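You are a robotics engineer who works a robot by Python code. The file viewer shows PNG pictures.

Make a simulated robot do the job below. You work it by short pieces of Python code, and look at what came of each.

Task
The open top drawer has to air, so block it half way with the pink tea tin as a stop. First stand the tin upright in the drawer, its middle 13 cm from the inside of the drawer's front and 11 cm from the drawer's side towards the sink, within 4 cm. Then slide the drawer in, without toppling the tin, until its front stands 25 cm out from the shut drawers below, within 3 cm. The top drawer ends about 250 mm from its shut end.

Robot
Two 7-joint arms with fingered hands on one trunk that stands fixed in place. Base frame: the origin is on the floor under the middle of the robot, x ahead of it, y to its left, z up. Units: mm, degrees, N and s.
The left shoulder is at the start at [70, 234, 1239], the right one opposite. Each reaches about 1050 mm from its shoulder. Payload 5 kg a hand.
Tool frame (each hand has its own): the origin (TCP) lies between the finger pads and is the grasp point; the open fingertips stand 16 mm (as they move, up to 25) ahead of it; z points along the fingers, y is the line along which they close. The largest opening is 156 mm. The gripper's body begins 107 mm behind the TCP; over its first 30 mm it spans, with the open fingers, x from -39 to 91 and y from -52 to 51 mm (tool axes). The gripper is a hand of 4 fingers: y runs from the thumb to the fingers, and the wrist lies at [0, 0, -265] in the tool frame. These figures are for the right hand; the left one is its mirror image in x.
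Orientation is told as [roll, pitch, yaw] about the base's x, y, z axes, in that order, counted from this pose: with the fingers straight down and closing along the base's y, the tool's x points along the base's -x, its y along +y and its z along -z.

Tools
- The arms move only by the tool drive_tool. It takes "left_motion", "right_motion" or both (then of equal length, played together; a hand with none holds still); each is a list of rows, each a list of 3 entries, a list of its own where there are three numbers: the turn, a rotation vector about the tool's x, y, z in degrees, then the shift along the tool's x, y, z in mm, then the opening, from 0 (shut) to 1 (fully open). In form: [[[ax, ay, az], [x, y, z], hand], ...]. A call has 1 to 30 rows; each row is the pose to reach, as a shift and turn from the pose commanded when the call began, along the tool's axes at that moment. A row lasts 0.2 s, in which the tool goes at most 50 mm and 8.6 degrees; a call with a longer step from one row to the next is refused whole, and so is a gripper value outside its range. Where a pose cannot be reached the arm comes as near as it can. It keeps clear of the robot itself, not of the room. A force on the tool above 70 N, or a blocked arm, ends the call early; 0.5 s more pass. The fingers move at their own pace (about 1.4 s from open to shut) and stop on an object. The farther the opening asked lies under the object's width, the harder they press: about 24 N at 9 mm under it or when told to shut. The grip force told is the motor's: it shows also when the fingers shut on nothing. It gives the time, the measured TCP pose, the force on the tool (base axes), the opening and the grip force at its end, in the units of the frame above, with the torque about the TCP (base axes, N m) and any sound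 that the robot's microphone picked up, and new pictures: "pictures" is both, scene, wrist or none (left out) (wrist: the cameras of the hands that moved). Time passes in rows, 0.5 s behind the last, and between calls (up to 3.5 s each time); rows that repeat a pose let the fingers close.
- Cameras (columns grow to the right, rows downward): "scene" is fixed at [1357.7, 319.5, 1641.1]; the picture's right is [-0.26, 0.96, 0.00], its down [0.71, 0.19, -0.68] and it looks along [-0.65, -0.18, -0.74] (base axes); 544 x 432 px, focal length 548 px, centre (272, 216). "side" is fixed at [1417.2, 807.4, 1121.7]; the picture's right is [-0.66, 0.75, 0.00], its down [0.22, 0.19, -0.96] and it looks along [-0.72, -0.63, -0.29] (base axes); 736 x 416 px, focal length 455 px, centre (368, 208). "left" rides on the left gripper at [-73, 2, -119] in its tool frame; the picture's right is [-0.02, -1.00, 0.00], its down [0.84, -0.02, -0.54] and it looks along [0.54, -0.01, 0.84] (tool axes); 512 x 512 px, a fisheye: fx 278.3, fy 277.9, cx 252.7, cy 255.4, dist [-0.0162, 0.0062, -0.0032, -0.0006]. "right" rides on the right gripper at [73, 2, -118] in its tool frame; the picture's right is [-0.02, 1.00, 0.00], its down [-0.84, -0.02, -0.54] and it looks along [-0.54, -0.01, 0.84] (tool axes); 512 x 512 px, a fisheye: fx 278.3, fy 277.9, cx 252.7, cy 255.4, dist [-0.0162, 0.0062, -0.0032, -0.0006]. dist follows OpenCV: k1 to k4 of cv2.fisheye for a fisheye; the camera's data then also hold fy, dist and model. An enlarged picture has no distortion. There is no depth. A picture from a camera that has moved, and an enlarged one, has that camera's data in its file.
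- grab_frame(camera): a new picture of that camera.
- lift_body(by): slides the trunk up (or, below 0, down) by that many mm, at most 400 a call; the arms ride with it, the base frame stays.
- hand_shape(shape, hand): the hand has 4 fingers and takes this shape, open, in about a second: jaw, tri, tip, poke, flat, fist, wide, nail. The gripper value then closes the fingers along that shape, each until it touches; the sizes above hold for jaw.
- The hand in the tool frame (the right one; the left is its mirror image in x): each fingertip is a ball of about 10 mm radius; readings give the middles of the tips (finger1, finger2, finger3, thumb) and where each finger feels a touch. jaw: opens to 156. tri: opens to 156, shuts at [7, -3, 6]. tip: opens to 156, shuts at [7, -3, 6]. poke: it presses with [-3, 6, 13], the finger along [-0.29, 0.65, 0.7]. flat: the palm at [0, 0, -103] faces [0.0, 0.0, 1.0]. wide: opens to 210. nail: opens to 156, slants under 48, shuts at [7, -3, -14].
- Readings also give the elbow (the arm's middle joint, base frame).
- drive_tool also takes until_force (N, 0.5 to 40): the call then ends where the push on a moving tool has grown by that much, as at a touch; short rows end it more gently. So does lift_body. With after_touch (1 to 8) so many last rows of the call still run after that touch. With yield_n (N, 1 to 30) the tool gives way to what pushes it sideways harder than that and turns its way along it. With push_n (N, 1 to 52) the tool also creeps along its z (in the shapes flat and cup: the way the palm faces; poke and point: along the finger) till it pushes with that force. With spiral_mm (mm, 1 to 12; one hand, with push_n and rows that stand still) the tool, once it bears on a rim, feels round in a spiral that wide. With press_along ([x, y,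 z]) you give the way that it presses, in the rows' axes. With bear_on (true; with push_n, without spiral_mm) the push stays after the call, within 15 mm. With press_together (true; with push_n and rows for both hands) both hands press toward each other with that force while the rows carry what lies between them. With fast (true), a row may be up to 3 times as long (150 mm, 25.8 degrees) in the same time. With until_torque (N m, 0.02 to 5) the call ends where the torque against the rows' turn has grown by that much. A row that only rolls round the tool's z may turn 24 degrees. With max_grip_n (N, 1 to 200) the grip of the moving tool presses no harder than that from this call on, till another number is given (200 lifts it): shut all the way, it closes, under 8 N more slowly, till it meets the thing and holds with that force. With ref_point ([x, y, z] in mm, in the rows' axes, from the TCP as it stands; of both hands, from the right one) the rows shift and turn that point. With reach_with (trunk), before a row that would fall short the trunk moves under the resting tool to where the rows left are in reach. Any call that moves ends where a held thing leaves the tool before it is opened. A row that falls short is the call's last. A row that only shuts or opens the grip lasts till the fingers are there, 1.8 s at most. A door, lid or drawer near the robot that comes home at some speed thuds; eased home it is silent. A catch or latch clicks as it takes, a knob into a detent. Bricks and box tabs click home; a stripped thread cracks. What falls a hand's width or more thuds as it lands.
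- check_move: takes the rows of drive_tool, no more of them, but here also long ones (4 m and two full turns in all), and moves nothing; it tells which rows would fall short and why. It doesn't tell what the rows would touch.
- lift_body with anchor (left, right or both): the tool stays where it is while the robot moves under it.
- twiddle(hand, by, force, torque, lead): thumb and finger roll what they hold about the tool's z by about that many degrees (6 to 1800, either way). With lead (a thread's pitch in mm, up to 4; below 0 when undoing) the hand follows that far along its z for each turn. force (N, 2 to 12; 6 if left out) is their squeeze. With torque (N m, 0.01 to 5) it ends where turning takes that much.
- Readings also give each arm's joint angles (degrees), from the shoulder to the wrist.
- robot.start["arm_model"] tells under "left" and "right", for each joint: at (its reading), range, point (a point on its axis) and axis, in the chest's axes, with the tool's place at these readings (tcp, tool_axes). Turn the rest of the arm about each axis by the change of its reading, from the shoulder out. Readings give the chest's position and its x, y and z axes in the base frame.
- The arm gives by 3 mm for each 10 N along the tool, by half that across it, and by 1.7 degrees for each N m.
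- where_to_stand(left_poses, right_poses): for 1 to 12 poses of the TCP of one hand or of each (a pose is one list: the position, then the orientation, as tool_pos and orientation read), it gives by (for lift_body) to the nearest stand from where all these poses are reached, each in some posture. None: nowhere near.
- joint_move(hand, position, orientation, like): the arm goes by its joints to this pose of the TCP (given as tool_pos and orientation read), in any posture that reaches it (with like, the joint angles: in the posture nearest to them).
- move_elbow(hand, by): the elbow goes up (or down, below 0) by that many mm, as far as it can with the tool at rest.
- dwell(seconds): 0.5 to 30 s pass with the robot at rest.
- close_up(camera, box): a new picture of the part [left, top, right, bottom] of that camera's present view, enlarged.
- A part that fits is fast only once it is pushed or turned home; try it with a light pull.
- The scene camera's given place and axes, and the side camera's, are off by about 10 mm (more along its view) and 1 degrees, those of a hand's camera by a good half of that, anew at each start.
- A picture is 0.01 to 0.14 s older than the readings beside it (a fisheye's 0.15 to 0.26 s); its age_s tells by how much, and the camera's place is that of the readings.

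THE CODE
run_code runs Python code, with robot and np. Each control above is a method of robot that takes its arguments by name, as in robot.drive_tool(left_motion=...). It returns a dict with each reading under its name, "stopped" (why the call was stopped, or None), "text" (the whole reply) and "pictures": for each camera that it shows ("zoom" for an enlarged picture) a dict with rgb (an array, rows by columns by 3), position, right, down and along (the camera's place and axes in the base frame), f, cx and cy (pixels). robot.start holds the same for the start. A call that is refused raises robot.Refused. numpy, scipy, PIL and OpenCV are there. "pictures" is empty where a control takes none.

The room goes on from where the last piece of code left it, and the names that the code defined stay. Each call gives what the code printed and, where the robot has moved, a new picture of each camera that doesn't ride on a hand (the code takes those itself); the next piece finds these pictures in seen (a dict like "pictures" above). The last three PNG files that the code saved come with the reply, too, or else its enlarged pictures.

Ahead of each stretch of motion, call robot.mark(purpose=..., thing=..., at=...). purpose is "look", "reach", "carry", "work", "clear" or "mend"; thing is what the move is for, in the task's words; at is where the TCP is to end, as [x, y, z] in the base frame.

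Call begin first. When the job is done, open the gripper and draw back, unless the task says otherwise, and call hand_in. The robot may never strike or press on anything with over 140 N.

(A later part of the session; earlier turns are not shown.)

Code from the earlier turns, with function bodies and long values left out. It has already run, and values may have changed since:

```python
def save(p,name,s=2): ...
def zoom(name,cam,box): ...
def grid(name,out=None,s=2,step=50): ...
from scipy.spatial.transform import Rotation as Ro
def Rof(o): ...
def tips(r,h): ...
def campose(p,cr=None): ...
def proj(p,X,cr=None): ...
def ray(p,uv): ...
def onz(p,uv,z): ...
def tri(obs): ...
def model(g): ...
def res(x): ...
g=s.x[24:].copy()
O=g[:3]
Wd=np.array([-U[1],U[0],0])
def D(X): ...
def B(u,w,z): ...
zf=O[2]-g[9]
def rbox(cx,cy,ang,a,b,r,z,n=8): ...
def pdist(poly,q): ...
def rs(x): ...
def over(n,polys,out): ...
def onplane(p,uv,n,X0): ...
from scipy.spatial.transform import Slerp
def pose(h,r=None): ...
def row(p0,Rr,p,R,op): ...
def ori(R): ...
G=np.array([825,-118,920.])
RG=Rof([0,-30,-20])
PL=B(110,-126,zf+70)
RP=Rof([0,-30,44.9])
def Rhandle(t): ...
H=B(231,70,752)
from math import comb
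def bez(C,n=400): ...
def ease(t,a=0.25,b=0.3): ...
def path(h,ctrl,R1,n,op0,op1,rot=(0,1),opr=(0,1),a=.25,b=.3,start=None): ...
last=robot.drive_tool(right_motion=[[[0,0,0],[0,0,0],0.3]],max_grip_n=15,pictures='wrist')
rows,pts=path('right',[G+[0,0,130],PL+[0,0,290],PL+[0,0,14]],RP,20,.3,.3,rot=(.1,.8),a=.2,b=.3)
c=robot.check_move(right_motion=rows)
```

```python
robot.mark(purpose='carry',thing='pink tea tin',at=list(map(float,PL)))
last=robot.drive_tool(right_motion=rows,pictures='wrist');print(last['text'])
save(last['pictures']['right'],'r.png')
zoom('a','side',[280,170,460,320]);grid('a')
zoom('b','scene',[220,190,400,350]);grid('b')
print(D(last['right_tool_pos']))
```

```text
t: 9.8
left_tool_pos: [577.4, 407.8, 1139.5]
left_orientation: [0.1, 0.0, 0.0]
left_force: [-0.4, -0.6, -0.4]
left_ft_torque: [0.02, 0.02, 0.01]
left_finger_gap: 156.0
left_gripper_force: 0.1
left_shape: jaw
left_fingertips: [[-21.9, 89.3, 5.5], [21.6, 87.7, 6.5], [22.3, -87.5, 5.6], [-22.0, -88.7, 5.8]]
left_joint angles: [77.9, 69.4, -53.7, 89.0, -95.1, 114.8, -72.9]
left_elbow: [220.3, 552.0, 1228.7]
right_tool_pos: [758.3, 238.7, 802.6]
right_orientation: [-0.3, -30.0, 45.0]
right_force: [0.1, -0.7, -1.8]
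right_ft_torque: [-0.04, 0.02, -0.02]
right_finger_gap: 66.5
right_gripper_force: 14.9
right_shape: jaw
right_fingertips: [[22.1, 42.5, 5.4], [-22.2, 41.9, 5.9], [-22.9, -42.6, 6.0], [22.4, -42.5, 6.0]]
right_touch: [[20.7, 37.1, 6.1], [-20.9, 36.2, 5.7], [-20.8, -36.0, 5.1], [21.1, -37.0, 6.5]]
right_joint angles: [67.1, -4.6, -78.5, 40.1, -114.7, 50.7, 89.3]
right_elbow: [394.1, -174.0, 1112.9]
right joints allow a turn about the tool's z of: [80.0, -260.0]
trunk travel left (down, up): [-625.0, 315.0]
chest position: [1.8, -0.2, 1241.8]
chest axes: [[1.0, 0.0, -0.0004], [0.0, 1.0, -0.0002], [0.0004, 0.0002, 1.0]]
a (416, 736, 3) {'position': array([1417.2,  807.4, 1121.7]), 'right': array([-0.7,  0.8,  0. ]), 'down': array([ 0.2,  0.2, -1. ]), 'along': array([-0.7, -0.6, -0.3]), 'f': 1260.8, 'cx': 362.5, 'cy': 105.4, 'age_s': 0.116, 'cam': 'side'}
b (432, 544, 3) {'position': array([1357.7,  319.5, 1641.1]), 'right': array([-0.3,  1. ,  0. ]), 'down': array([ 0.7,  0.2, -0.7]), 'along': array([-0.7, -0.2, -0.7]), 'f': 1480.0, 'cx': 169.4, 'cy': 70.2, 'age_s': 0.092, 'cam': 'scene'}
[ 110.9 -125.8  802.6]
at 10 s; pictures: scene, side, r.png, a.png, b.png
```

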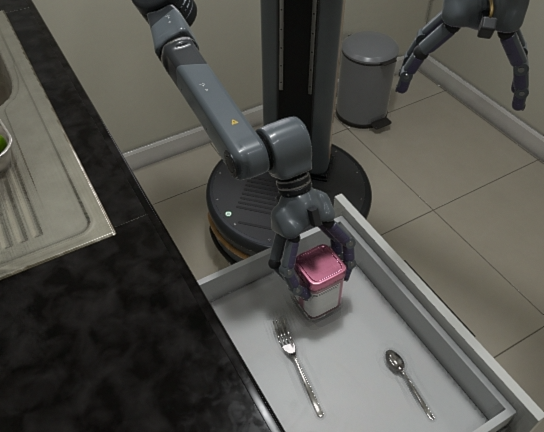

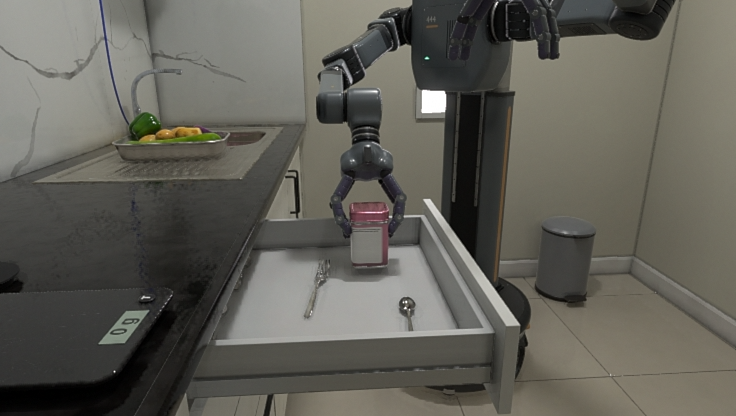

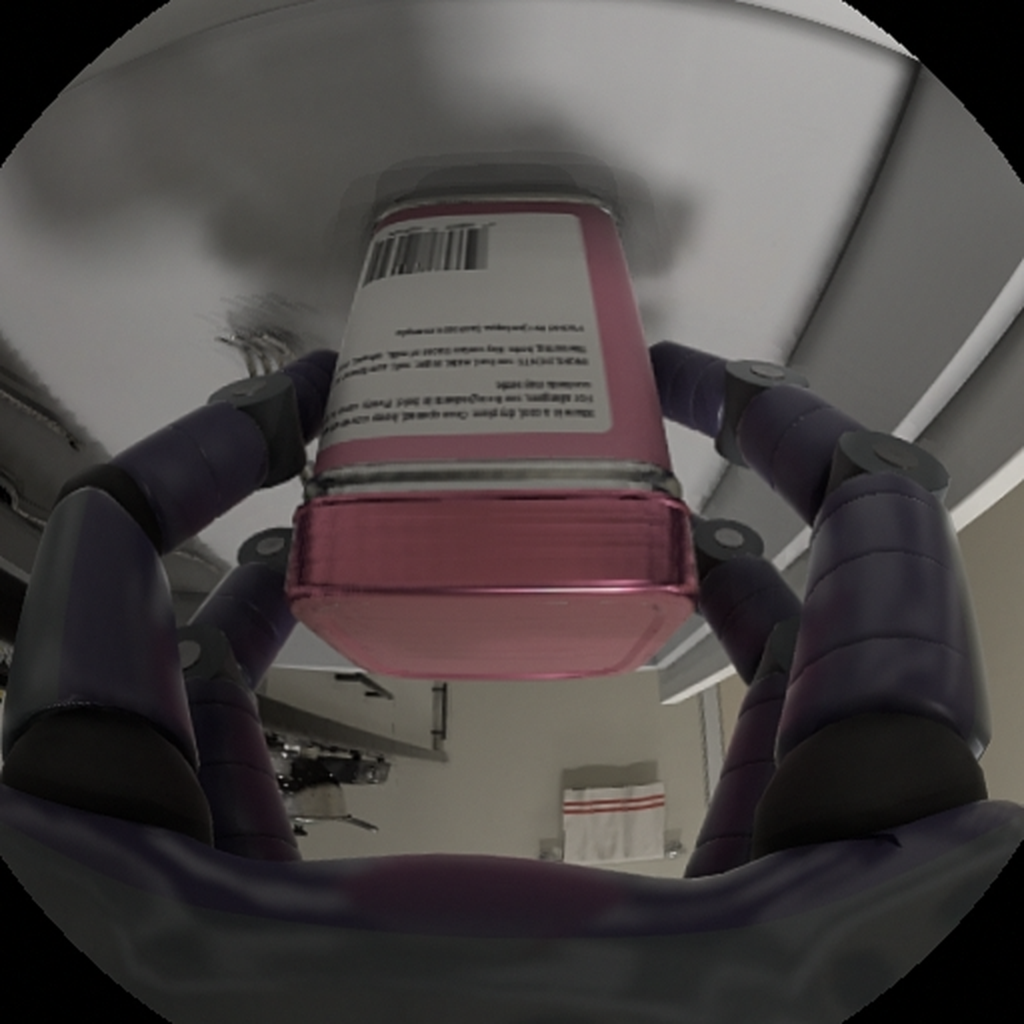

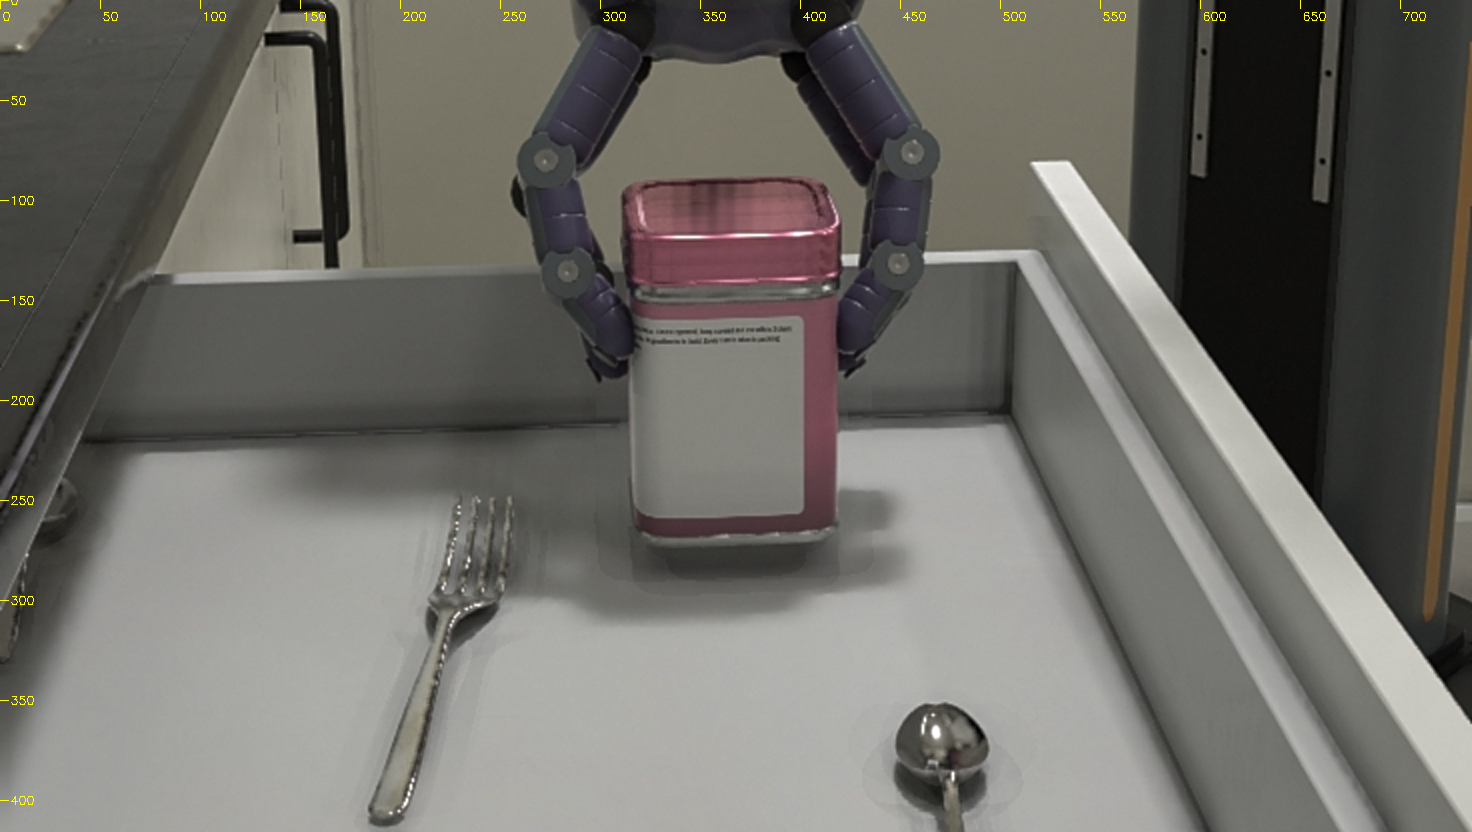

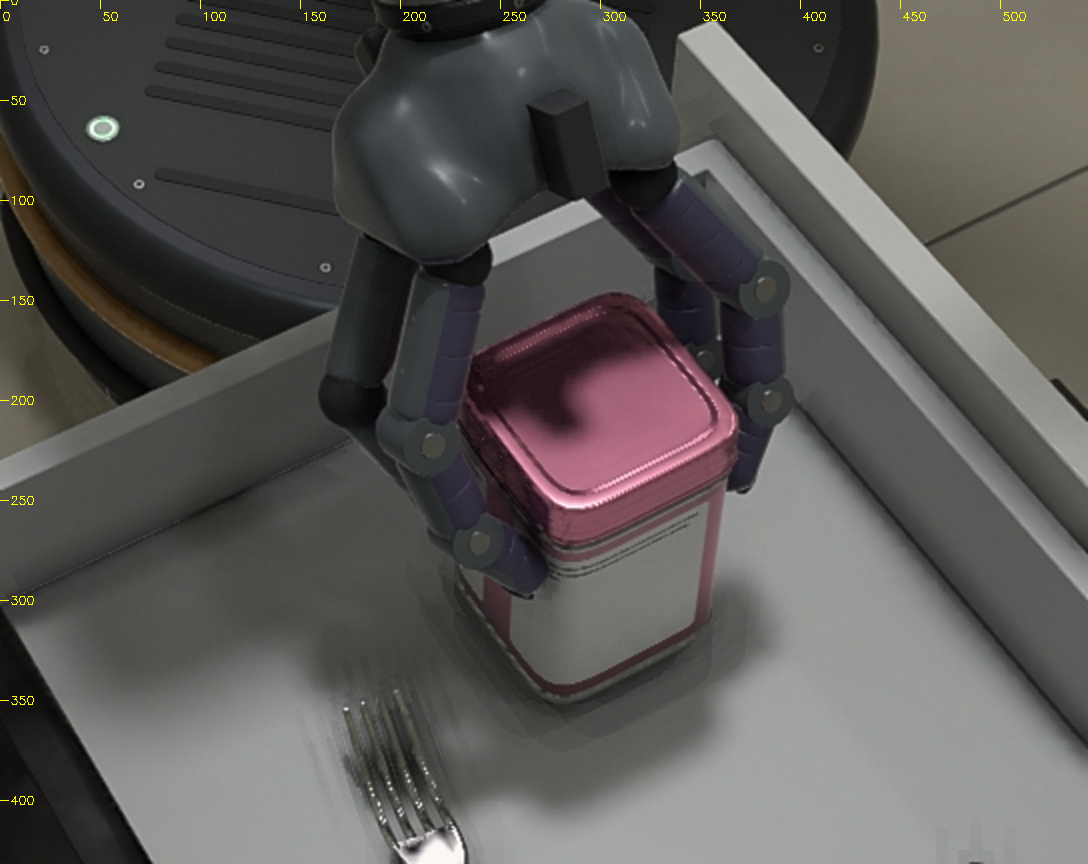

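```python
p0,Rr=pose('right')
rows=[row(p0,Rr,p0-[0,0,d],Rr,.3) for d in (4,8,11,13,15,17,19,21)]
robot.mark(purpose='carry',thing='pink tea tin',at=list(map(float,PL)))
last=robot.drive_tool(right_motion=rows,until_force=3);print(last['text'])
zoom('a','side',[280,170,460,320]);grid('a')
print(D(last['right_tool_pos']))
```

```text
t: 11.5
left_tool_pos: [577.1, 407.9, 1139.6]
left_orientation: [0.1, 0.0, 0.0]
left_force: [1.2, 0.1, -0.3]
left_ft_torque: [-0.01, 0.0, 0.02]
left_finger_gap: 156.0
left_gripper_force: 0.0
left_shape: jaw
left_fingertips: [[-21.9, 89.3, 5.5], [21.6, 87.7, 6.5], [22.3, -87.5, 5.6], [-22.0, -88.7, 5.8]]
left_joint angles: [77.9, 69.4, -53.7, 89.0, -95.1, 114.8, -72.9]
left_elbow: [220.3, 552.0, 1228.7]
right_tool_pos: [757.3, 237.3, 791.5]
right_orientation: [-0.4, -30.0, 45.1]
right_force: [0.5, -0.3, -1.6]
right_ft_torque: [-0.05, 0.05, 0.01]
right_finger_gap: 66.5
right_gripper_force: 14.7
right_shape: jaw
right_fingertips: [[22.1, 42.5, 5.4], [-22.2, 41.9, 5.9], [-22.9, -42.6, 6.0], [22.4, -42.5, 6.0]]
right_touch: [[20.3, 37.6, 5.8], [-21.2, 36.7, 5.0], [-21.3, -35.8, 5.3], [22.2, -37.8, 6.5]]
right_joint angles: [66.3, -5.2, -78.7, 38.7, -114.7, 49.8, 88.7]
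right_elbow: [388.1, -169.7, 1110.3]
right joints allow a turn about the tool's z of: [90.0, -260.0]
trunk travel left (down, up): [-628.0, 312.0]
chest position: [1.5, -0.1, 1241.8]
chest axes: [[1.0, 0.0, -0.0002], [0.0, 1.0, -0.0002], [0.0002, 0.0002, 1.0]]
stopped in row 6 (right hand): the force on the tool changed by as much as was asked; the commanded pose now lies on the row's line, as far along as the tool got
a (416, 736, 3) {'position': array([1417.2,  807.4, 1121.7]), 'right': array([-0.7,  0.8,  0. ]), 'down': array([ 0.2,  0.2, -1. ]), 'along': array([-0.7, -0.6, -0.3]), 'f': 1260.8, 'cx': 362.5, 'cy': 105.4, 'age_s': 0.11, 'cam': 'side'}
[ 109.2 -126.1  791.5]
at 11 s; pictures: scene, side, a.png
```

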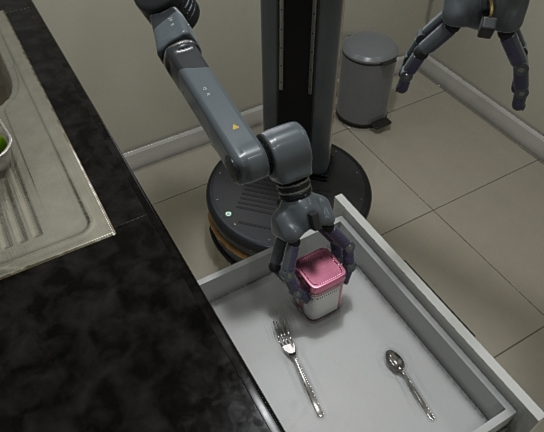

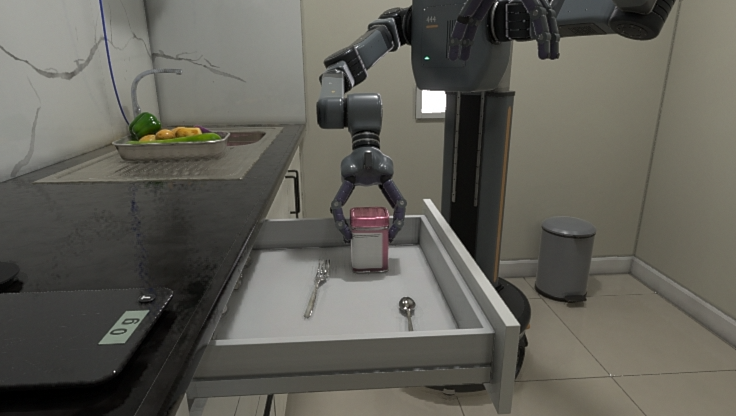

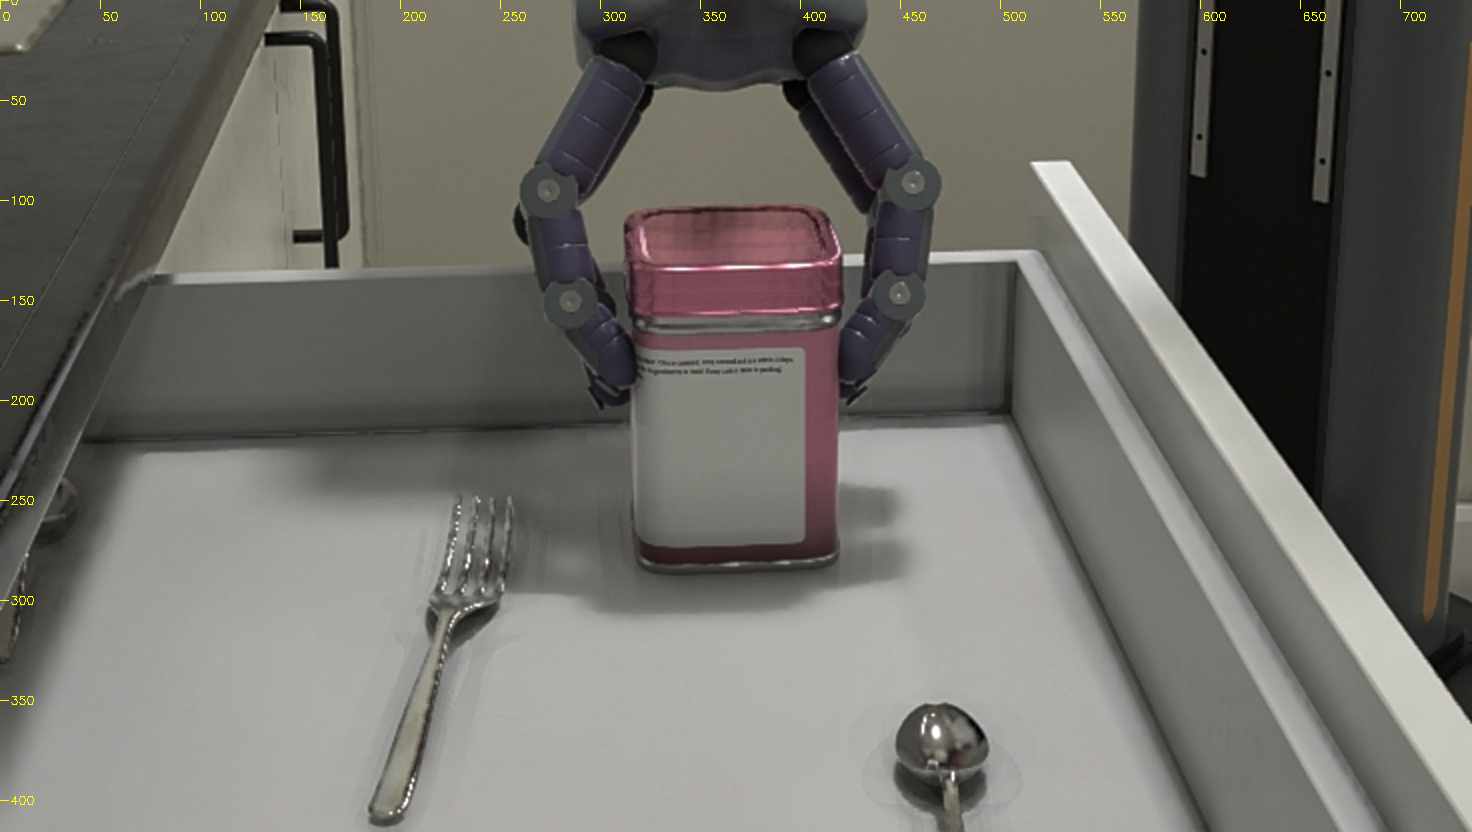

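```python
p0,Rr=pose('right')
pd=p0-[0,0,1.0]
E=pd-200*Rr[:,2]+np.array([0,-30,0])
r2,pts=path('right',[pd-120*Rr[:,2],E],Rr,9,.75,.75,start=(pd,Rr))
rows=[row(p0,Rr,pd,Rr,.3),row(p0,Rr,pd,Rr,.75)]+[row(p0,Rr,p,R,.75) for p,R in pts]
c=robot.check_move(right_motion=rows);print(c['text'],E)
assert 'every row is in reach' in c['text']
robot.mark(purpose='clear',thing='pink tea tin',at=list(map(float,E)))
last=robot.drive_tool(right_motion=rows);print(last['text'])
zoom('a','side',[280,170,460,320]);zoom('b','scene',[220,190,400,350])
tp=B(109,-126,0)
for n in 'ab': over(n,[rbox(tp[0],tp[1],44.9,76,76,15,zf+2),rbox(tp[0],tp[1],44.9,76,76,15,zf+117)],n+'.png')
```

```text
len 213 max step 31.0 max turn 0.0
every row is in reach
right fingertips at the last pose, as now bent (base frame): [[644.0, 155.0, 946.0], [671.0, 182.0, 968.0], [731.0, 123.0, 968.0], [705.0, 95.0, 946.0]] [685.7 137.5 963.7]
t: 18.9
left_tool_pos: [577.1, 407.9, 1139.7]
left_orientation: [0.1, 0.0, 0.0]
left_force: [-0.5, 0.5, 0.3]
left_ft_torque: [0.02, -0.07, -0.01]
left_finger_gap: 156.0
left_gripper_force: 0.1
left_shape: jaw
left_fingertips: [[-21.9, 89.3, 5.5], [21.6, 87.7, 6.5], [22.3, -87.5, 5.6], [-22.0, -88.7, 5.8]]
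left_joint angles: [77.9, 69.4, -53.7, 88.9, -95.1, 114.8, -72.9]
left_elbow: [220.3, 552.0, 1228.7]
right_tool_pos: [685.7, 136.3, 962.0]
right_orientation: [-0.1, -30.2, 45.4]
right_force: [0.4, -0.1, 0.1]
right_ft_torque: [0.0, -0.01, -0.03]
right_finger_gap: 112.3
right_gripper_force: 0.1
right_shape: jaw
right_fingertips: [[21.8, 68.0, 5.7], [-21.6, 67.6, 5.6], [-22.1, -68.7, 5.8], [23.0, -68.8, 5.6]]
right_joint angles: [75.0, 22.0, -76.0, 82.7, -112.1, 66.9, 104.0]
right_elbow: [395.7, -335.8, 1164.4]
right joints allow a turn about the tool's z of: [70.0, -280.0]
trunk travel left (down, up): [-628.0, 312.0]
chest position: [1.5, -0.1, 1241.8]
chest axes: [[1.0, 0.0, -0.0002], [0.0, 1.0, -0.0003], [0.0002, 0.0003, 1.0]]
a (416, 736, 3) {'position': array([1417.2,  807.4, 1121.7]), 'right': array([-0.7,  0.8,  0. ]), 'down': array([ 0.2,  0.2, -1. ]), 'along': array([-0.7, -0.6, -0.3]), 'f': 1260.8, 'cx': 362.5, 'cy': 105.4, 'age_s': 0.101, 'cam': 'side'}
b (432, 544, 3) {'position': array([1357.7,  319.5, 1641.1]), 'right': array([-0.3,  1. ,  0. ]), 'down': array([ 0.7,  0.2, -0.7]), 'along': array([-0.7, -0.2, -0.7]), 'f': 1480.0, 'cx': 169.4, 'cy': 70.2, 'age_s': 0.11, 'cam': 'scene'}
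at 19 s; pictures: scene, side, a.png, b.png
```

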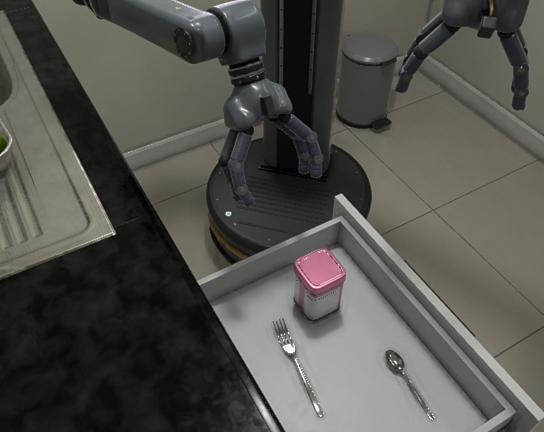

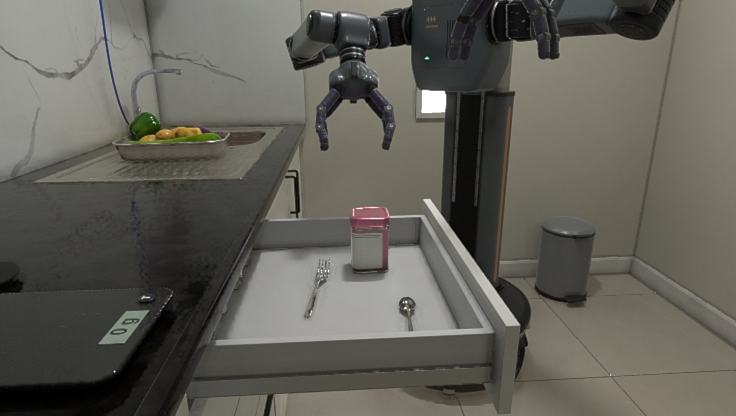

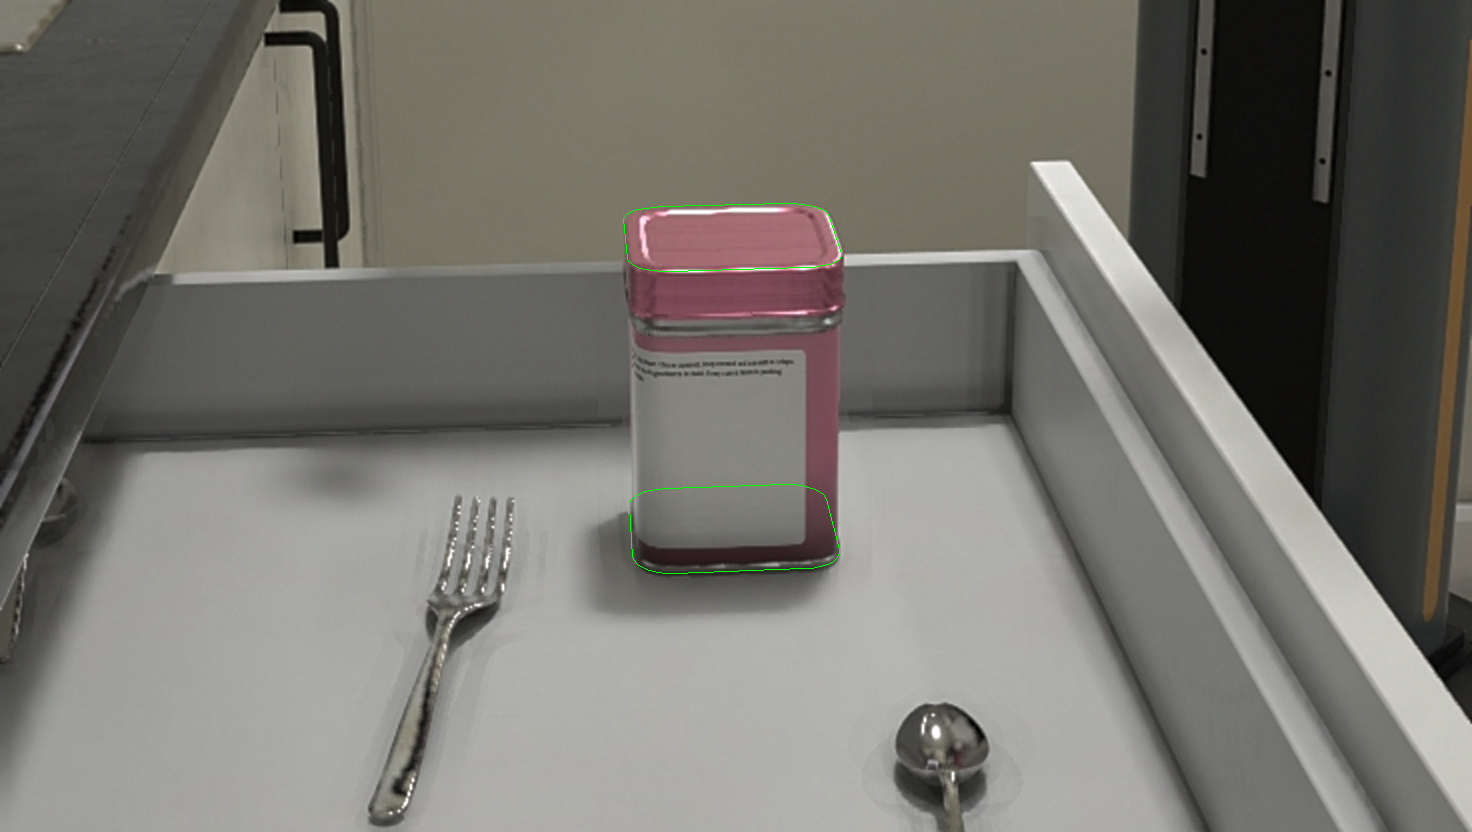

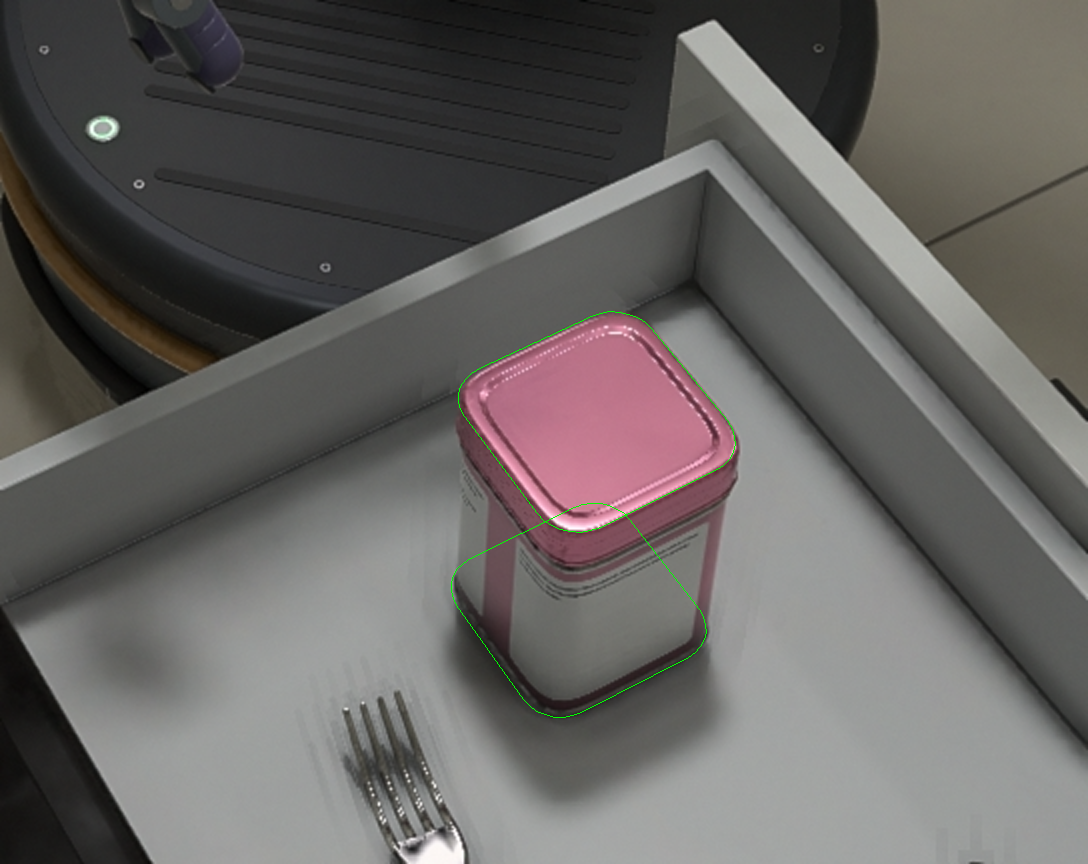

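```python
RH=Rhandle(27);HG=H-4*RH[:,2]
rows,pts=path('left',[HG-200*RH[:,2],HG],RH,19,1,.33,rot=(0,.8),opr=(0,.6),a=.2,b=.35)
for (p,R),r in zip(pts,rows):
    y=r[2]*78+10
    T=np.array([D(p+R@np.array([sx*22,sy*y,6])) for sx in(-1,1) for sy in (-1,1)])
    print(D(p),ori(R),round(r[2],2),'tip min w',T[:,1].min().round(),'z',T[:,2].min().round(),'wrist',p-265*R[:,2])
c=robot.check_move(left_motion=rows);print(c['text'])
```

```text
len 456 max step 31.5 max turn 6.3
[ 104.8  124.6 1133.5] [-1.  -0.4  0.7] 0.94 tip min w 49.0 z 1126.0 wrist [ 575.1  416.1 1398.5]
[ 110.6  130.3 1120.2] [-3.3 -1.3  2.3] 0.88 tip min w 57.0 z 1109.0 wrist [ 570.4  435.  1384.7]
[ 119.4  138.5 1099.6] [-7.1 -2.6  5. ] 0.82 tip min w 67.0 z 1083.0 wrist [ 562.8  463.5 1362.3]
[ 130.8  148.3 1072.8] [-12.1  -4.    8.5] 0.76 tip min w 80.0 z 1051.0 wrist [ 552.4  499.2 1331.2]
[ 142.3  157.3 1045. ] [-17.4  -5.2  12.3] 0.71 tip min w 92.0 z 1018.0 wrist [ 541.5  534.  1296.8]
[ 153.8  164.9 1016.7] [-22.8  -5.9  16.2] 0.65 tip min w 104.0 z 986.0 wrist [ 530.5  566.4 1259.7]
[165.2 170.9 988. ] [-28.2  -6.4  20.1] 0.59 tip min w 115.0 z 954.0 wrist [ 519.8  595.8 1220.1]
[176.3 175.  958.9] [-33.6  -6.4  24.1] 0.53 tip min w 125.0 z 923.0 wrist [ 509.9  621.8 1178.2]
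[187.1 176.6 929.4] [-39.   -6.1  28. ] 0.47 tip min w 133.0 z 893.0 wrist [ 501.1  643.8 1134.1]
[197.4 175.2 899.7] [-44.4  -5.4  31.9] 0.41 tip min w 137.0 z 864.0 wrist [ 493.9  661.  1088.2]
[207.  170.  870.2] [-49.7  -4.3  35.7] 0.35 tip min w 138.0 z 836.0 wrist [ 489.   672.7 1041.1]
[215.4 160.2 841.6] [-54.9  -2.9  39.3] 0.33 tip min w 133.0 z 808.0 wrist [486.9 677.7 993.9]
[222.3 145.5 814.9] [-58.9  -1.6  42.2] 0.33 tip min w 121.0 z 781.0 wrist [490.4 675.1 951.7]
[226.7 128.2 793.6] [-61.6  -0.6  44. ] 0.33 tip min w 106.0 z 759.0 wrist [498.1 667.2 919.8]
[229.2 111.3 778.1] [-62.9  -0.   44.9] 0.33 tip min w 90.0 z 744.0 wrist [508.1 657.3 898.8]
[230.4  96.6 767.2] [-63.    0.   44.9] 0.33 tip min w 75.0 z 733.0 wrist [519.  647.7 887.6]
[230.9  85.  760.1] [-63.    0.   44.9] 0.33 tip min w 63.0 z 725.0 wrist [527.5 639.9 880.4]
[231.   77.3 755.7] [-63.    0.   44.9] 0.33 tip min w 56.0 z 721.0 wrist [533.1 634.4 876. ]
[231.   73.6 753.8] [-63.    0.   44.9] 0.33 tip min w 52.0 z 719.0 wrist [535.7 631.8 874.1]
every row is in reach
left fingertips at the last pose, as now bent (base frame): [[693.0, 503.0, 673.0], [662.0, 472.0, 673.0], [719.0, 415.0, 830.0], [750.0, 446.0, 830.0]]
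at 19 s; pictures: scene, side
```

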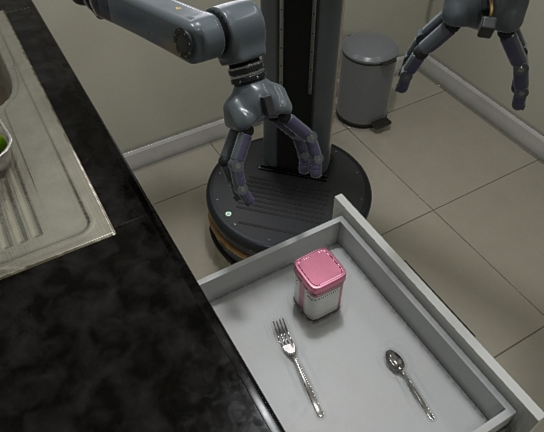

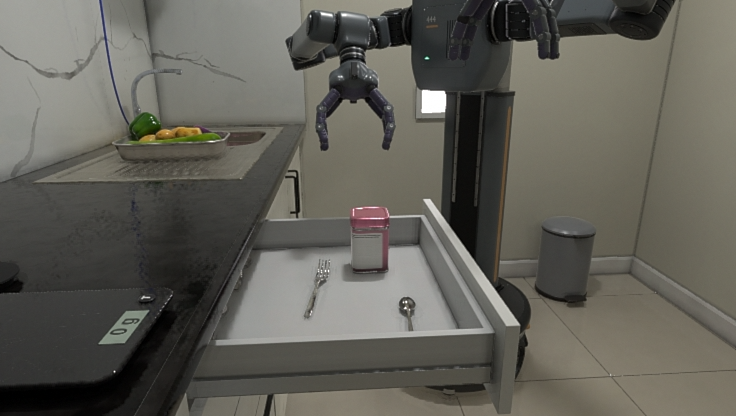

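```python
robot.mark(purpose='reach',thing='top drawer handle',at=list(map(float,HG)))
last=robot.drive_tool(left_motion=rows,pictures='wrist');print(last['text'])
pl=last['pictures']['left'];pl['cam']='left'
bar=np.array([B(u,70,751) for u in np.linspace(131,332,20)])
over(pl,[np.r_[bar,bar[::-1]]],'l.png')
zoom('a','side',[440,240,640,380]);over('a',[bar],'a.png')
print(D(last['left_tool_pos']))
```

```text
t: 23.1
left_tool_pos: [701.0, 463.5, 753.8]
left_orientation: [-63.2, 0.2, 44.8]
left_force: [-1.0, -1.0, 0.2]
left_ft_torque: [0.01, 0.0, -0.01]
left_finger_gap: 50.7
left_gripper_force: 0.0
left_shape: jaw
left_fingertips: [[-21.3, 35.5, 6.0], [22.3, 35.0, 7.0], [21.8, -34.2, 6.2], [-22.8, -34.8, 5.7]]
left_joint angles: [36.2, 64.1, -75.8, 57.3, 0.2, 47.1, -122.6]
left_elbow: [182.6, 537.9, 1104.0]
right_tool_pos: [685.1, 136.8, 962.4]
right_orientation: [-0.1, -30.1, 45.4]
right_force: [-0.3, 0.8, 0.1]
right_ft_torque: [0.03, -0.01, 0.01]
right_finger_gap: 112.3
right_gripper_force: 0.1
right_shape: jaw
right_fingertips: [[21.8, 68.0, 5.7], [-21.6, 67.6, 5.6], [-22.1, -68.7, 5.8], [23.0, -68.8, 5.6]]
right_joint angles: [74.9, 21.8, -76.1, 82.5, -112.2, 66.8, 104.0]
right_elbow: [398.9, -337.4, 1163.7]
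left joints allow a turn about the tool's z of: [50.0, -310.0]
trunk travel left (down, up): [-628.0, 312.0]
chest position: [0.2, 0.7, 1244.9]
chest axes: [[1.0, 0.0, -0.0002], [0.0, 1.0, -0.0002], [0.0002, 0.0002, 1.0]]
a (416, 736, 3) {'position': array([1417.2,  807.4, 1121.7]), 'right': array([-0.7,  0.8,  0. ]), 'down': array([ 0.2,  0.2, -1. ]), 'along': array([-0.7, -0.6, -0.3]), 'f': 1350.9, 'cx': -143.1, 'cy': -95.1, 'age_s': 0.087, 'cam': 'side'}
[229.1  73.8 753.8]
at 23 s; pictures: scene, side, l.png, a.png
```

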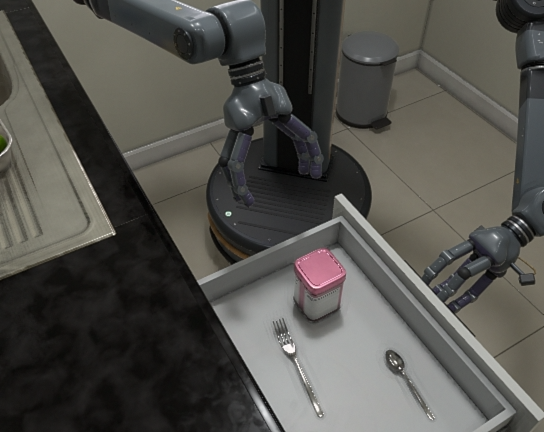

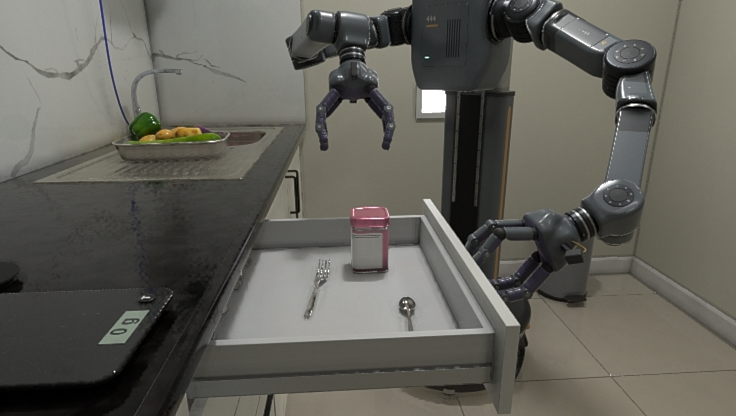

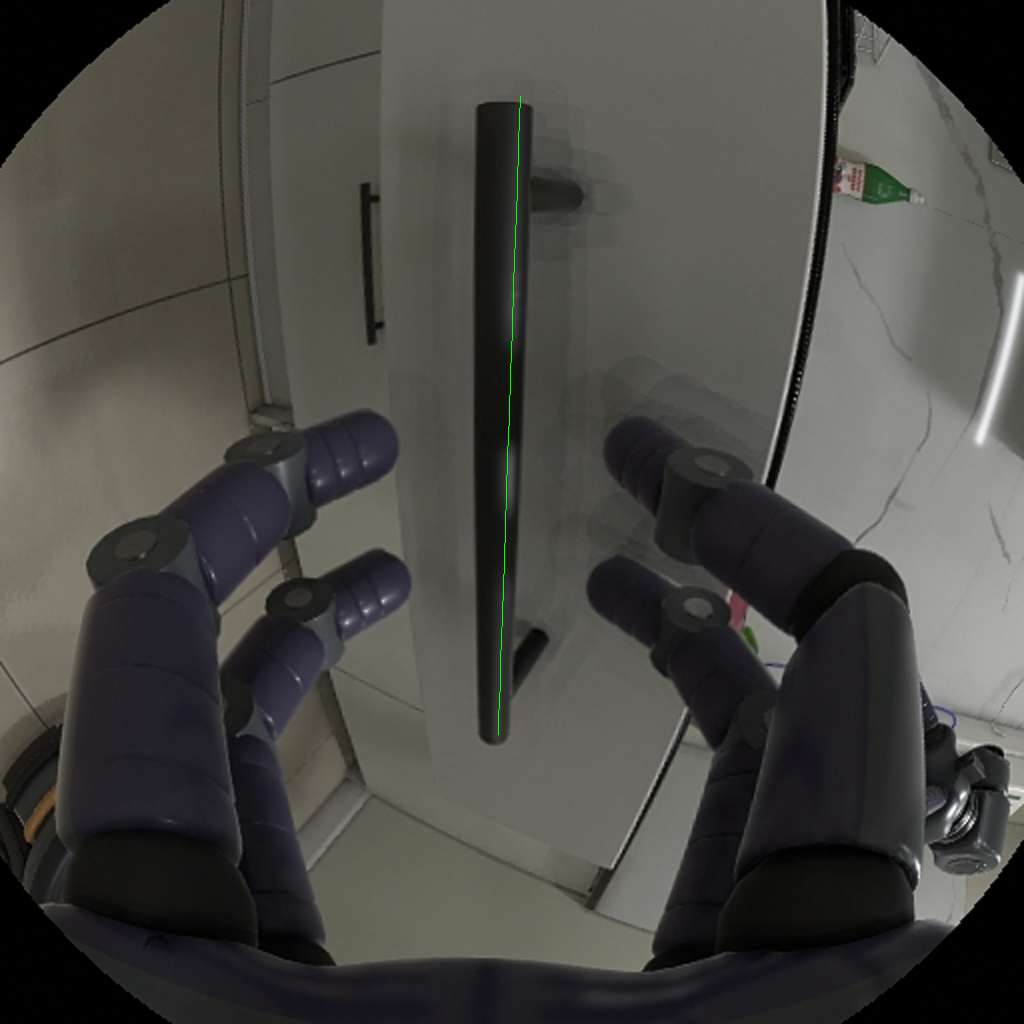

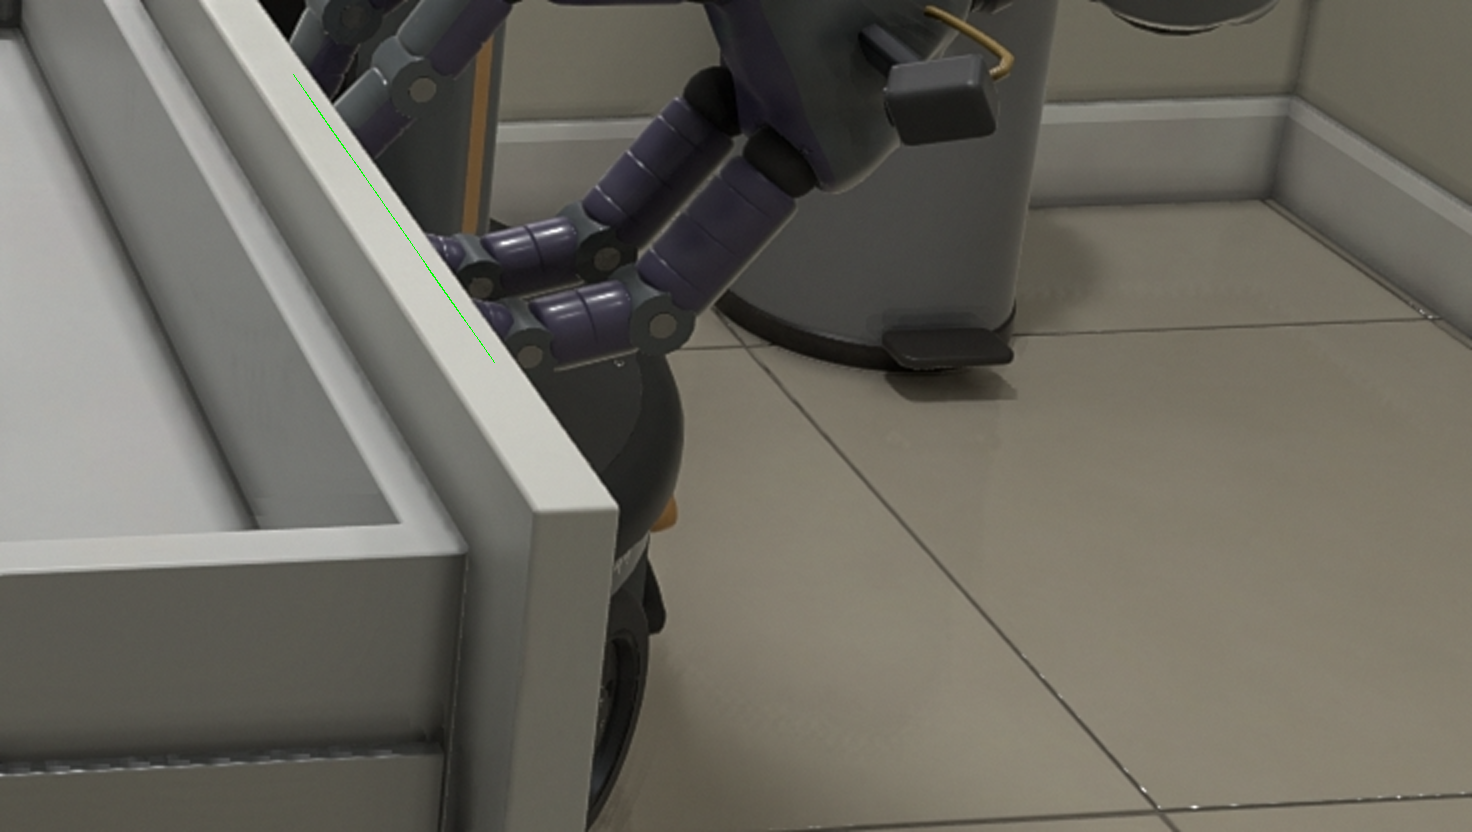

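```python
robot.mark(purpose='reach',thing='top drawer handle',at=list(map(float,HG)))
last=robot.drive_tool(left_motion=[[[0,0,0],[0,0,0],0.0]],max_grip_n=20,pictures='wrist');print(last['text'])
save(last['pictures']['left'],'l.png')
print(D(last['left_tool_pos']))
```

```text
t: 25.5
left_tool_pos: [702.5, 461.4, 754.5]
left_orientation: [-63.2, 0.1, 44.8]
left_force: [1.2, -1.5, 0.7]
left_mean force: [0.44, -0.13, 0.35]
left_ft_torque: [0.07, -0.04, -0.03]
left_finger_gap: 7.7
left_gripper_force: 19.9
left_shape: jaw
left_fingertips: [[-22.4, 13.1, 5.8], [22.0, 12.5, 5.7], [21.9, -11.8, 6.3], [-22.0, -12.2, 5.6]]
left_touch: [[-22.0, 5.8, 5.1], [21.8, 5.6, 5.8], [22.1, -5.7, 5.2], [-22.0, -6.2, 5.1]]
left_joint angles: [36.2, 64.1, -75.7, 57.4, 0.2, 46.9, -122.7]
left_elbow: [182.6, 537.9, 1104.0]
right_tool_pos: [685.2, 136.5, 962.3]
right_orientation: [-0.2, -30.0, 45.3]
right_force: [-0.1, -0.5, 0.2]
right_mean force: [0.15, -0.03, 0.07]
right_ft_torque: [0.01, -0.01, -0.02]
right_finger_gap: 112.3
right_gripper_force: 0.0
right_shape: jaw
right_fingertips: [[21.8, 68.0, 5.7], [-21.6, 67.6, 5.6], [-22.1, -68.7, 5.8], [23.0, -68.8, 5.6]]
right_joint angles: [74.9, 21.8, -76.1, 82.5, -112.2, 66.8, 104.0]
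right_elbow: [399.6, -333.9, 1165.6]
left joints allow a turn about the tool's z of: [50.0, -310.0]
trunk travel left (down, up): [-628.0, 312.0]
chest position: [0.3, 0.6, 1244.9]
chest axes: [[1.0, -0.0002, -0.0002], [0.0002, 1.0, -0.0001], [0.0002, 0.0001, 1.0]]
[228.7  71.2 754.5]
at 26 s; pictures: scene, side, l.png
```

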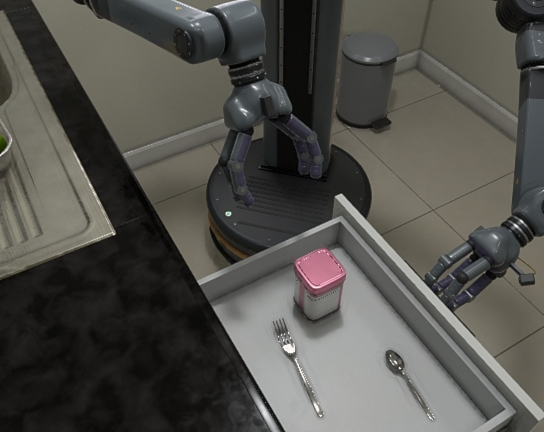

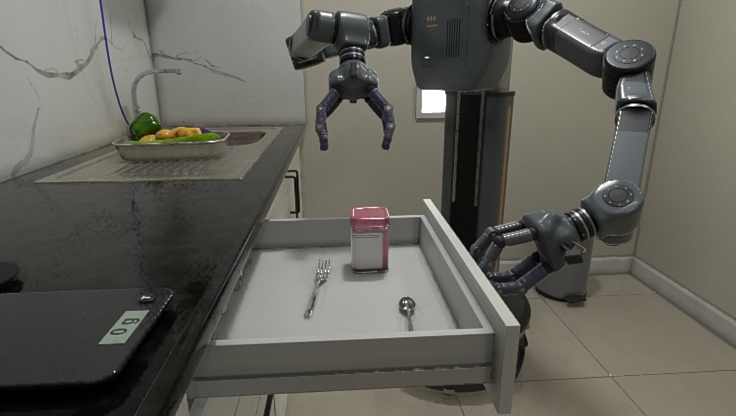

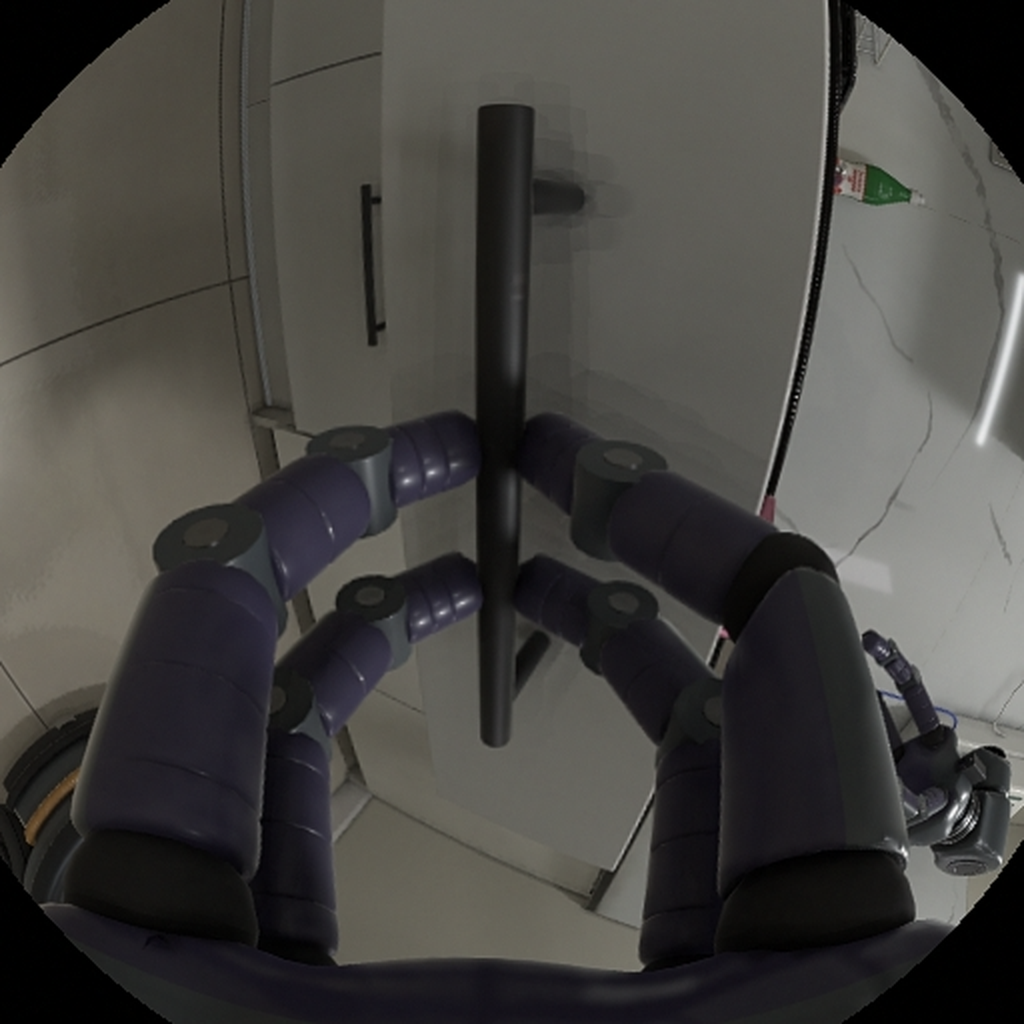

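```python
p0,Rr=pose('left');T=p0-152*Wd
rows,pts=path('left',[T],Rr,16,0,0,a=.3,b=.35)
c=robot.check_move(left_motion=rows);print(c['text'])
assert 'every row is in reach' in c['text']
robot.mark(purpose='work',thing='top drawer',at=list(map(float,T)))
last=robot.drive_tool(left_motion=rows,pictures='wrist');print(last['text'])
print(D(last['left_tool_pos']))
def drawer(sh):
    top=np.array([B(u,w-sh,O[2]+g[8]) for u,w in [(-g[5],g[6]),(-g[5],g[7]),(g[4]+g[5],g[7]),(g[4]+g[5],g[6])]])
    tp=B(109,-126-sh,0)
    return [top,rbox(tp[0],tp[1],44.9,76,76,15,zf+2),rbox(tp[0],tp[1],44.9,76,76,15,zf+117)]
zoom('a','side',[200,180,460,416]);zoom('b','scene',[170,200,470,432])
for n in 'ab': over(n,drawer(151.6),n+'.png')
```

```text
len 152 max step 13.3 max turn 0.0
every row is in reach
left fingertips at the last pose, as now bent (base frame): [[825.0, 371.0, 739.0], [794.0, 340.0, 740.0], [802.0, 332.0, 762.0], [833.0, 363.0, 762.0]]
t: 29.1
left_tool_pos: [808.4, 355.7, 754.9]
left_orientation: [-63.2, 0.1, 44.8]
left_force: [-4.0, 1.6, 2.0]
left_ft_torque: [0.07, -0.03, -0.01]
left_finger_gap: 7.7
left_gripper_force: 20.1
left_shape: jaw
left_fingertips: [[-22.4, 13.1, 5.8], [22.0, 12.5, 5.7], [21.9, -11.8, 6.3], [-22.0, -12.2, 5.6]]
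left_touch: [[-22.0, 5.2, 5.1], [21.9, 5.4, 4.8], [22.1, -5.7, 4.2], [-22.0, -5.2, 4.8]]
left_joint angles: [48.1, 48.2, -82.4, 46.3, -4.2, 41.5, -115.5]
left_elbow: [265.7, 477.0, 1071.9]
right_tool_pos: [683.8, 135.5, 964.0]
right_orientation: [-0.2, -30.3, 45.4]
right_force: [0.3, -0.5, 1.6]
right_ft_torque: [-0.04, -0.03, 0.03]
right_finger_gap: 112.3
right_gripper_force: 0.1
right_shape: jaw
right_fingertips: [[21.8, 68.0, 5.7], [-21.6, 67.6, 5.6], [-22.1, -68.7, 5.8], [23.0, -68.8, 5.6]]
right_joint angles: [75.1, 21.8, -75.9, 82.5, -112.0, 67.0, 104.0]
right_elbow: [399.8, -333.1, 1164.3]
left joints allow a turn about the tool's z of: [60.0, -310.0]
trunk travel left (down, up): [-628.0, 312.0]
chest position: [-1.0, 0.4, 1240.6]
chest axes: [[1.0, 0.0, 0.0005], [0.0, 1.0, -0.0001], [-0.0005, 0.0001, 1.0]]
[229.  -78.4 754.9]
a (416, 736, 3) {'position': array([1417.2,  807.4, 1121.7]), 'right': array([-0.7,  0.8,  0. ]), 'down': array([ 0.2,  0.2, -1. ]), 'along': array([-0.7, -0.6, -0.3]), 'f': 801.4, 'cx': 435.0, 'cy': 49.4, 'age_s': 0.098, 'cam': 'side'}
b (432, 544, 3) {'position': array([1357.7,  319.5, 1641.1]), 'right': array([-0.3,  1. ,  0. ]), 'down': array([ 0.7,  0.2, -0.7]), 'along': array([-0.7, -0.2, -0.7]), 'f': 994.0, 'cx': 185.0, 'cy': 40.3, 'age_s': 0.107, 'cam': 'scene'}
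at 29 s; pictures: scene, side, a.png, b.png
```

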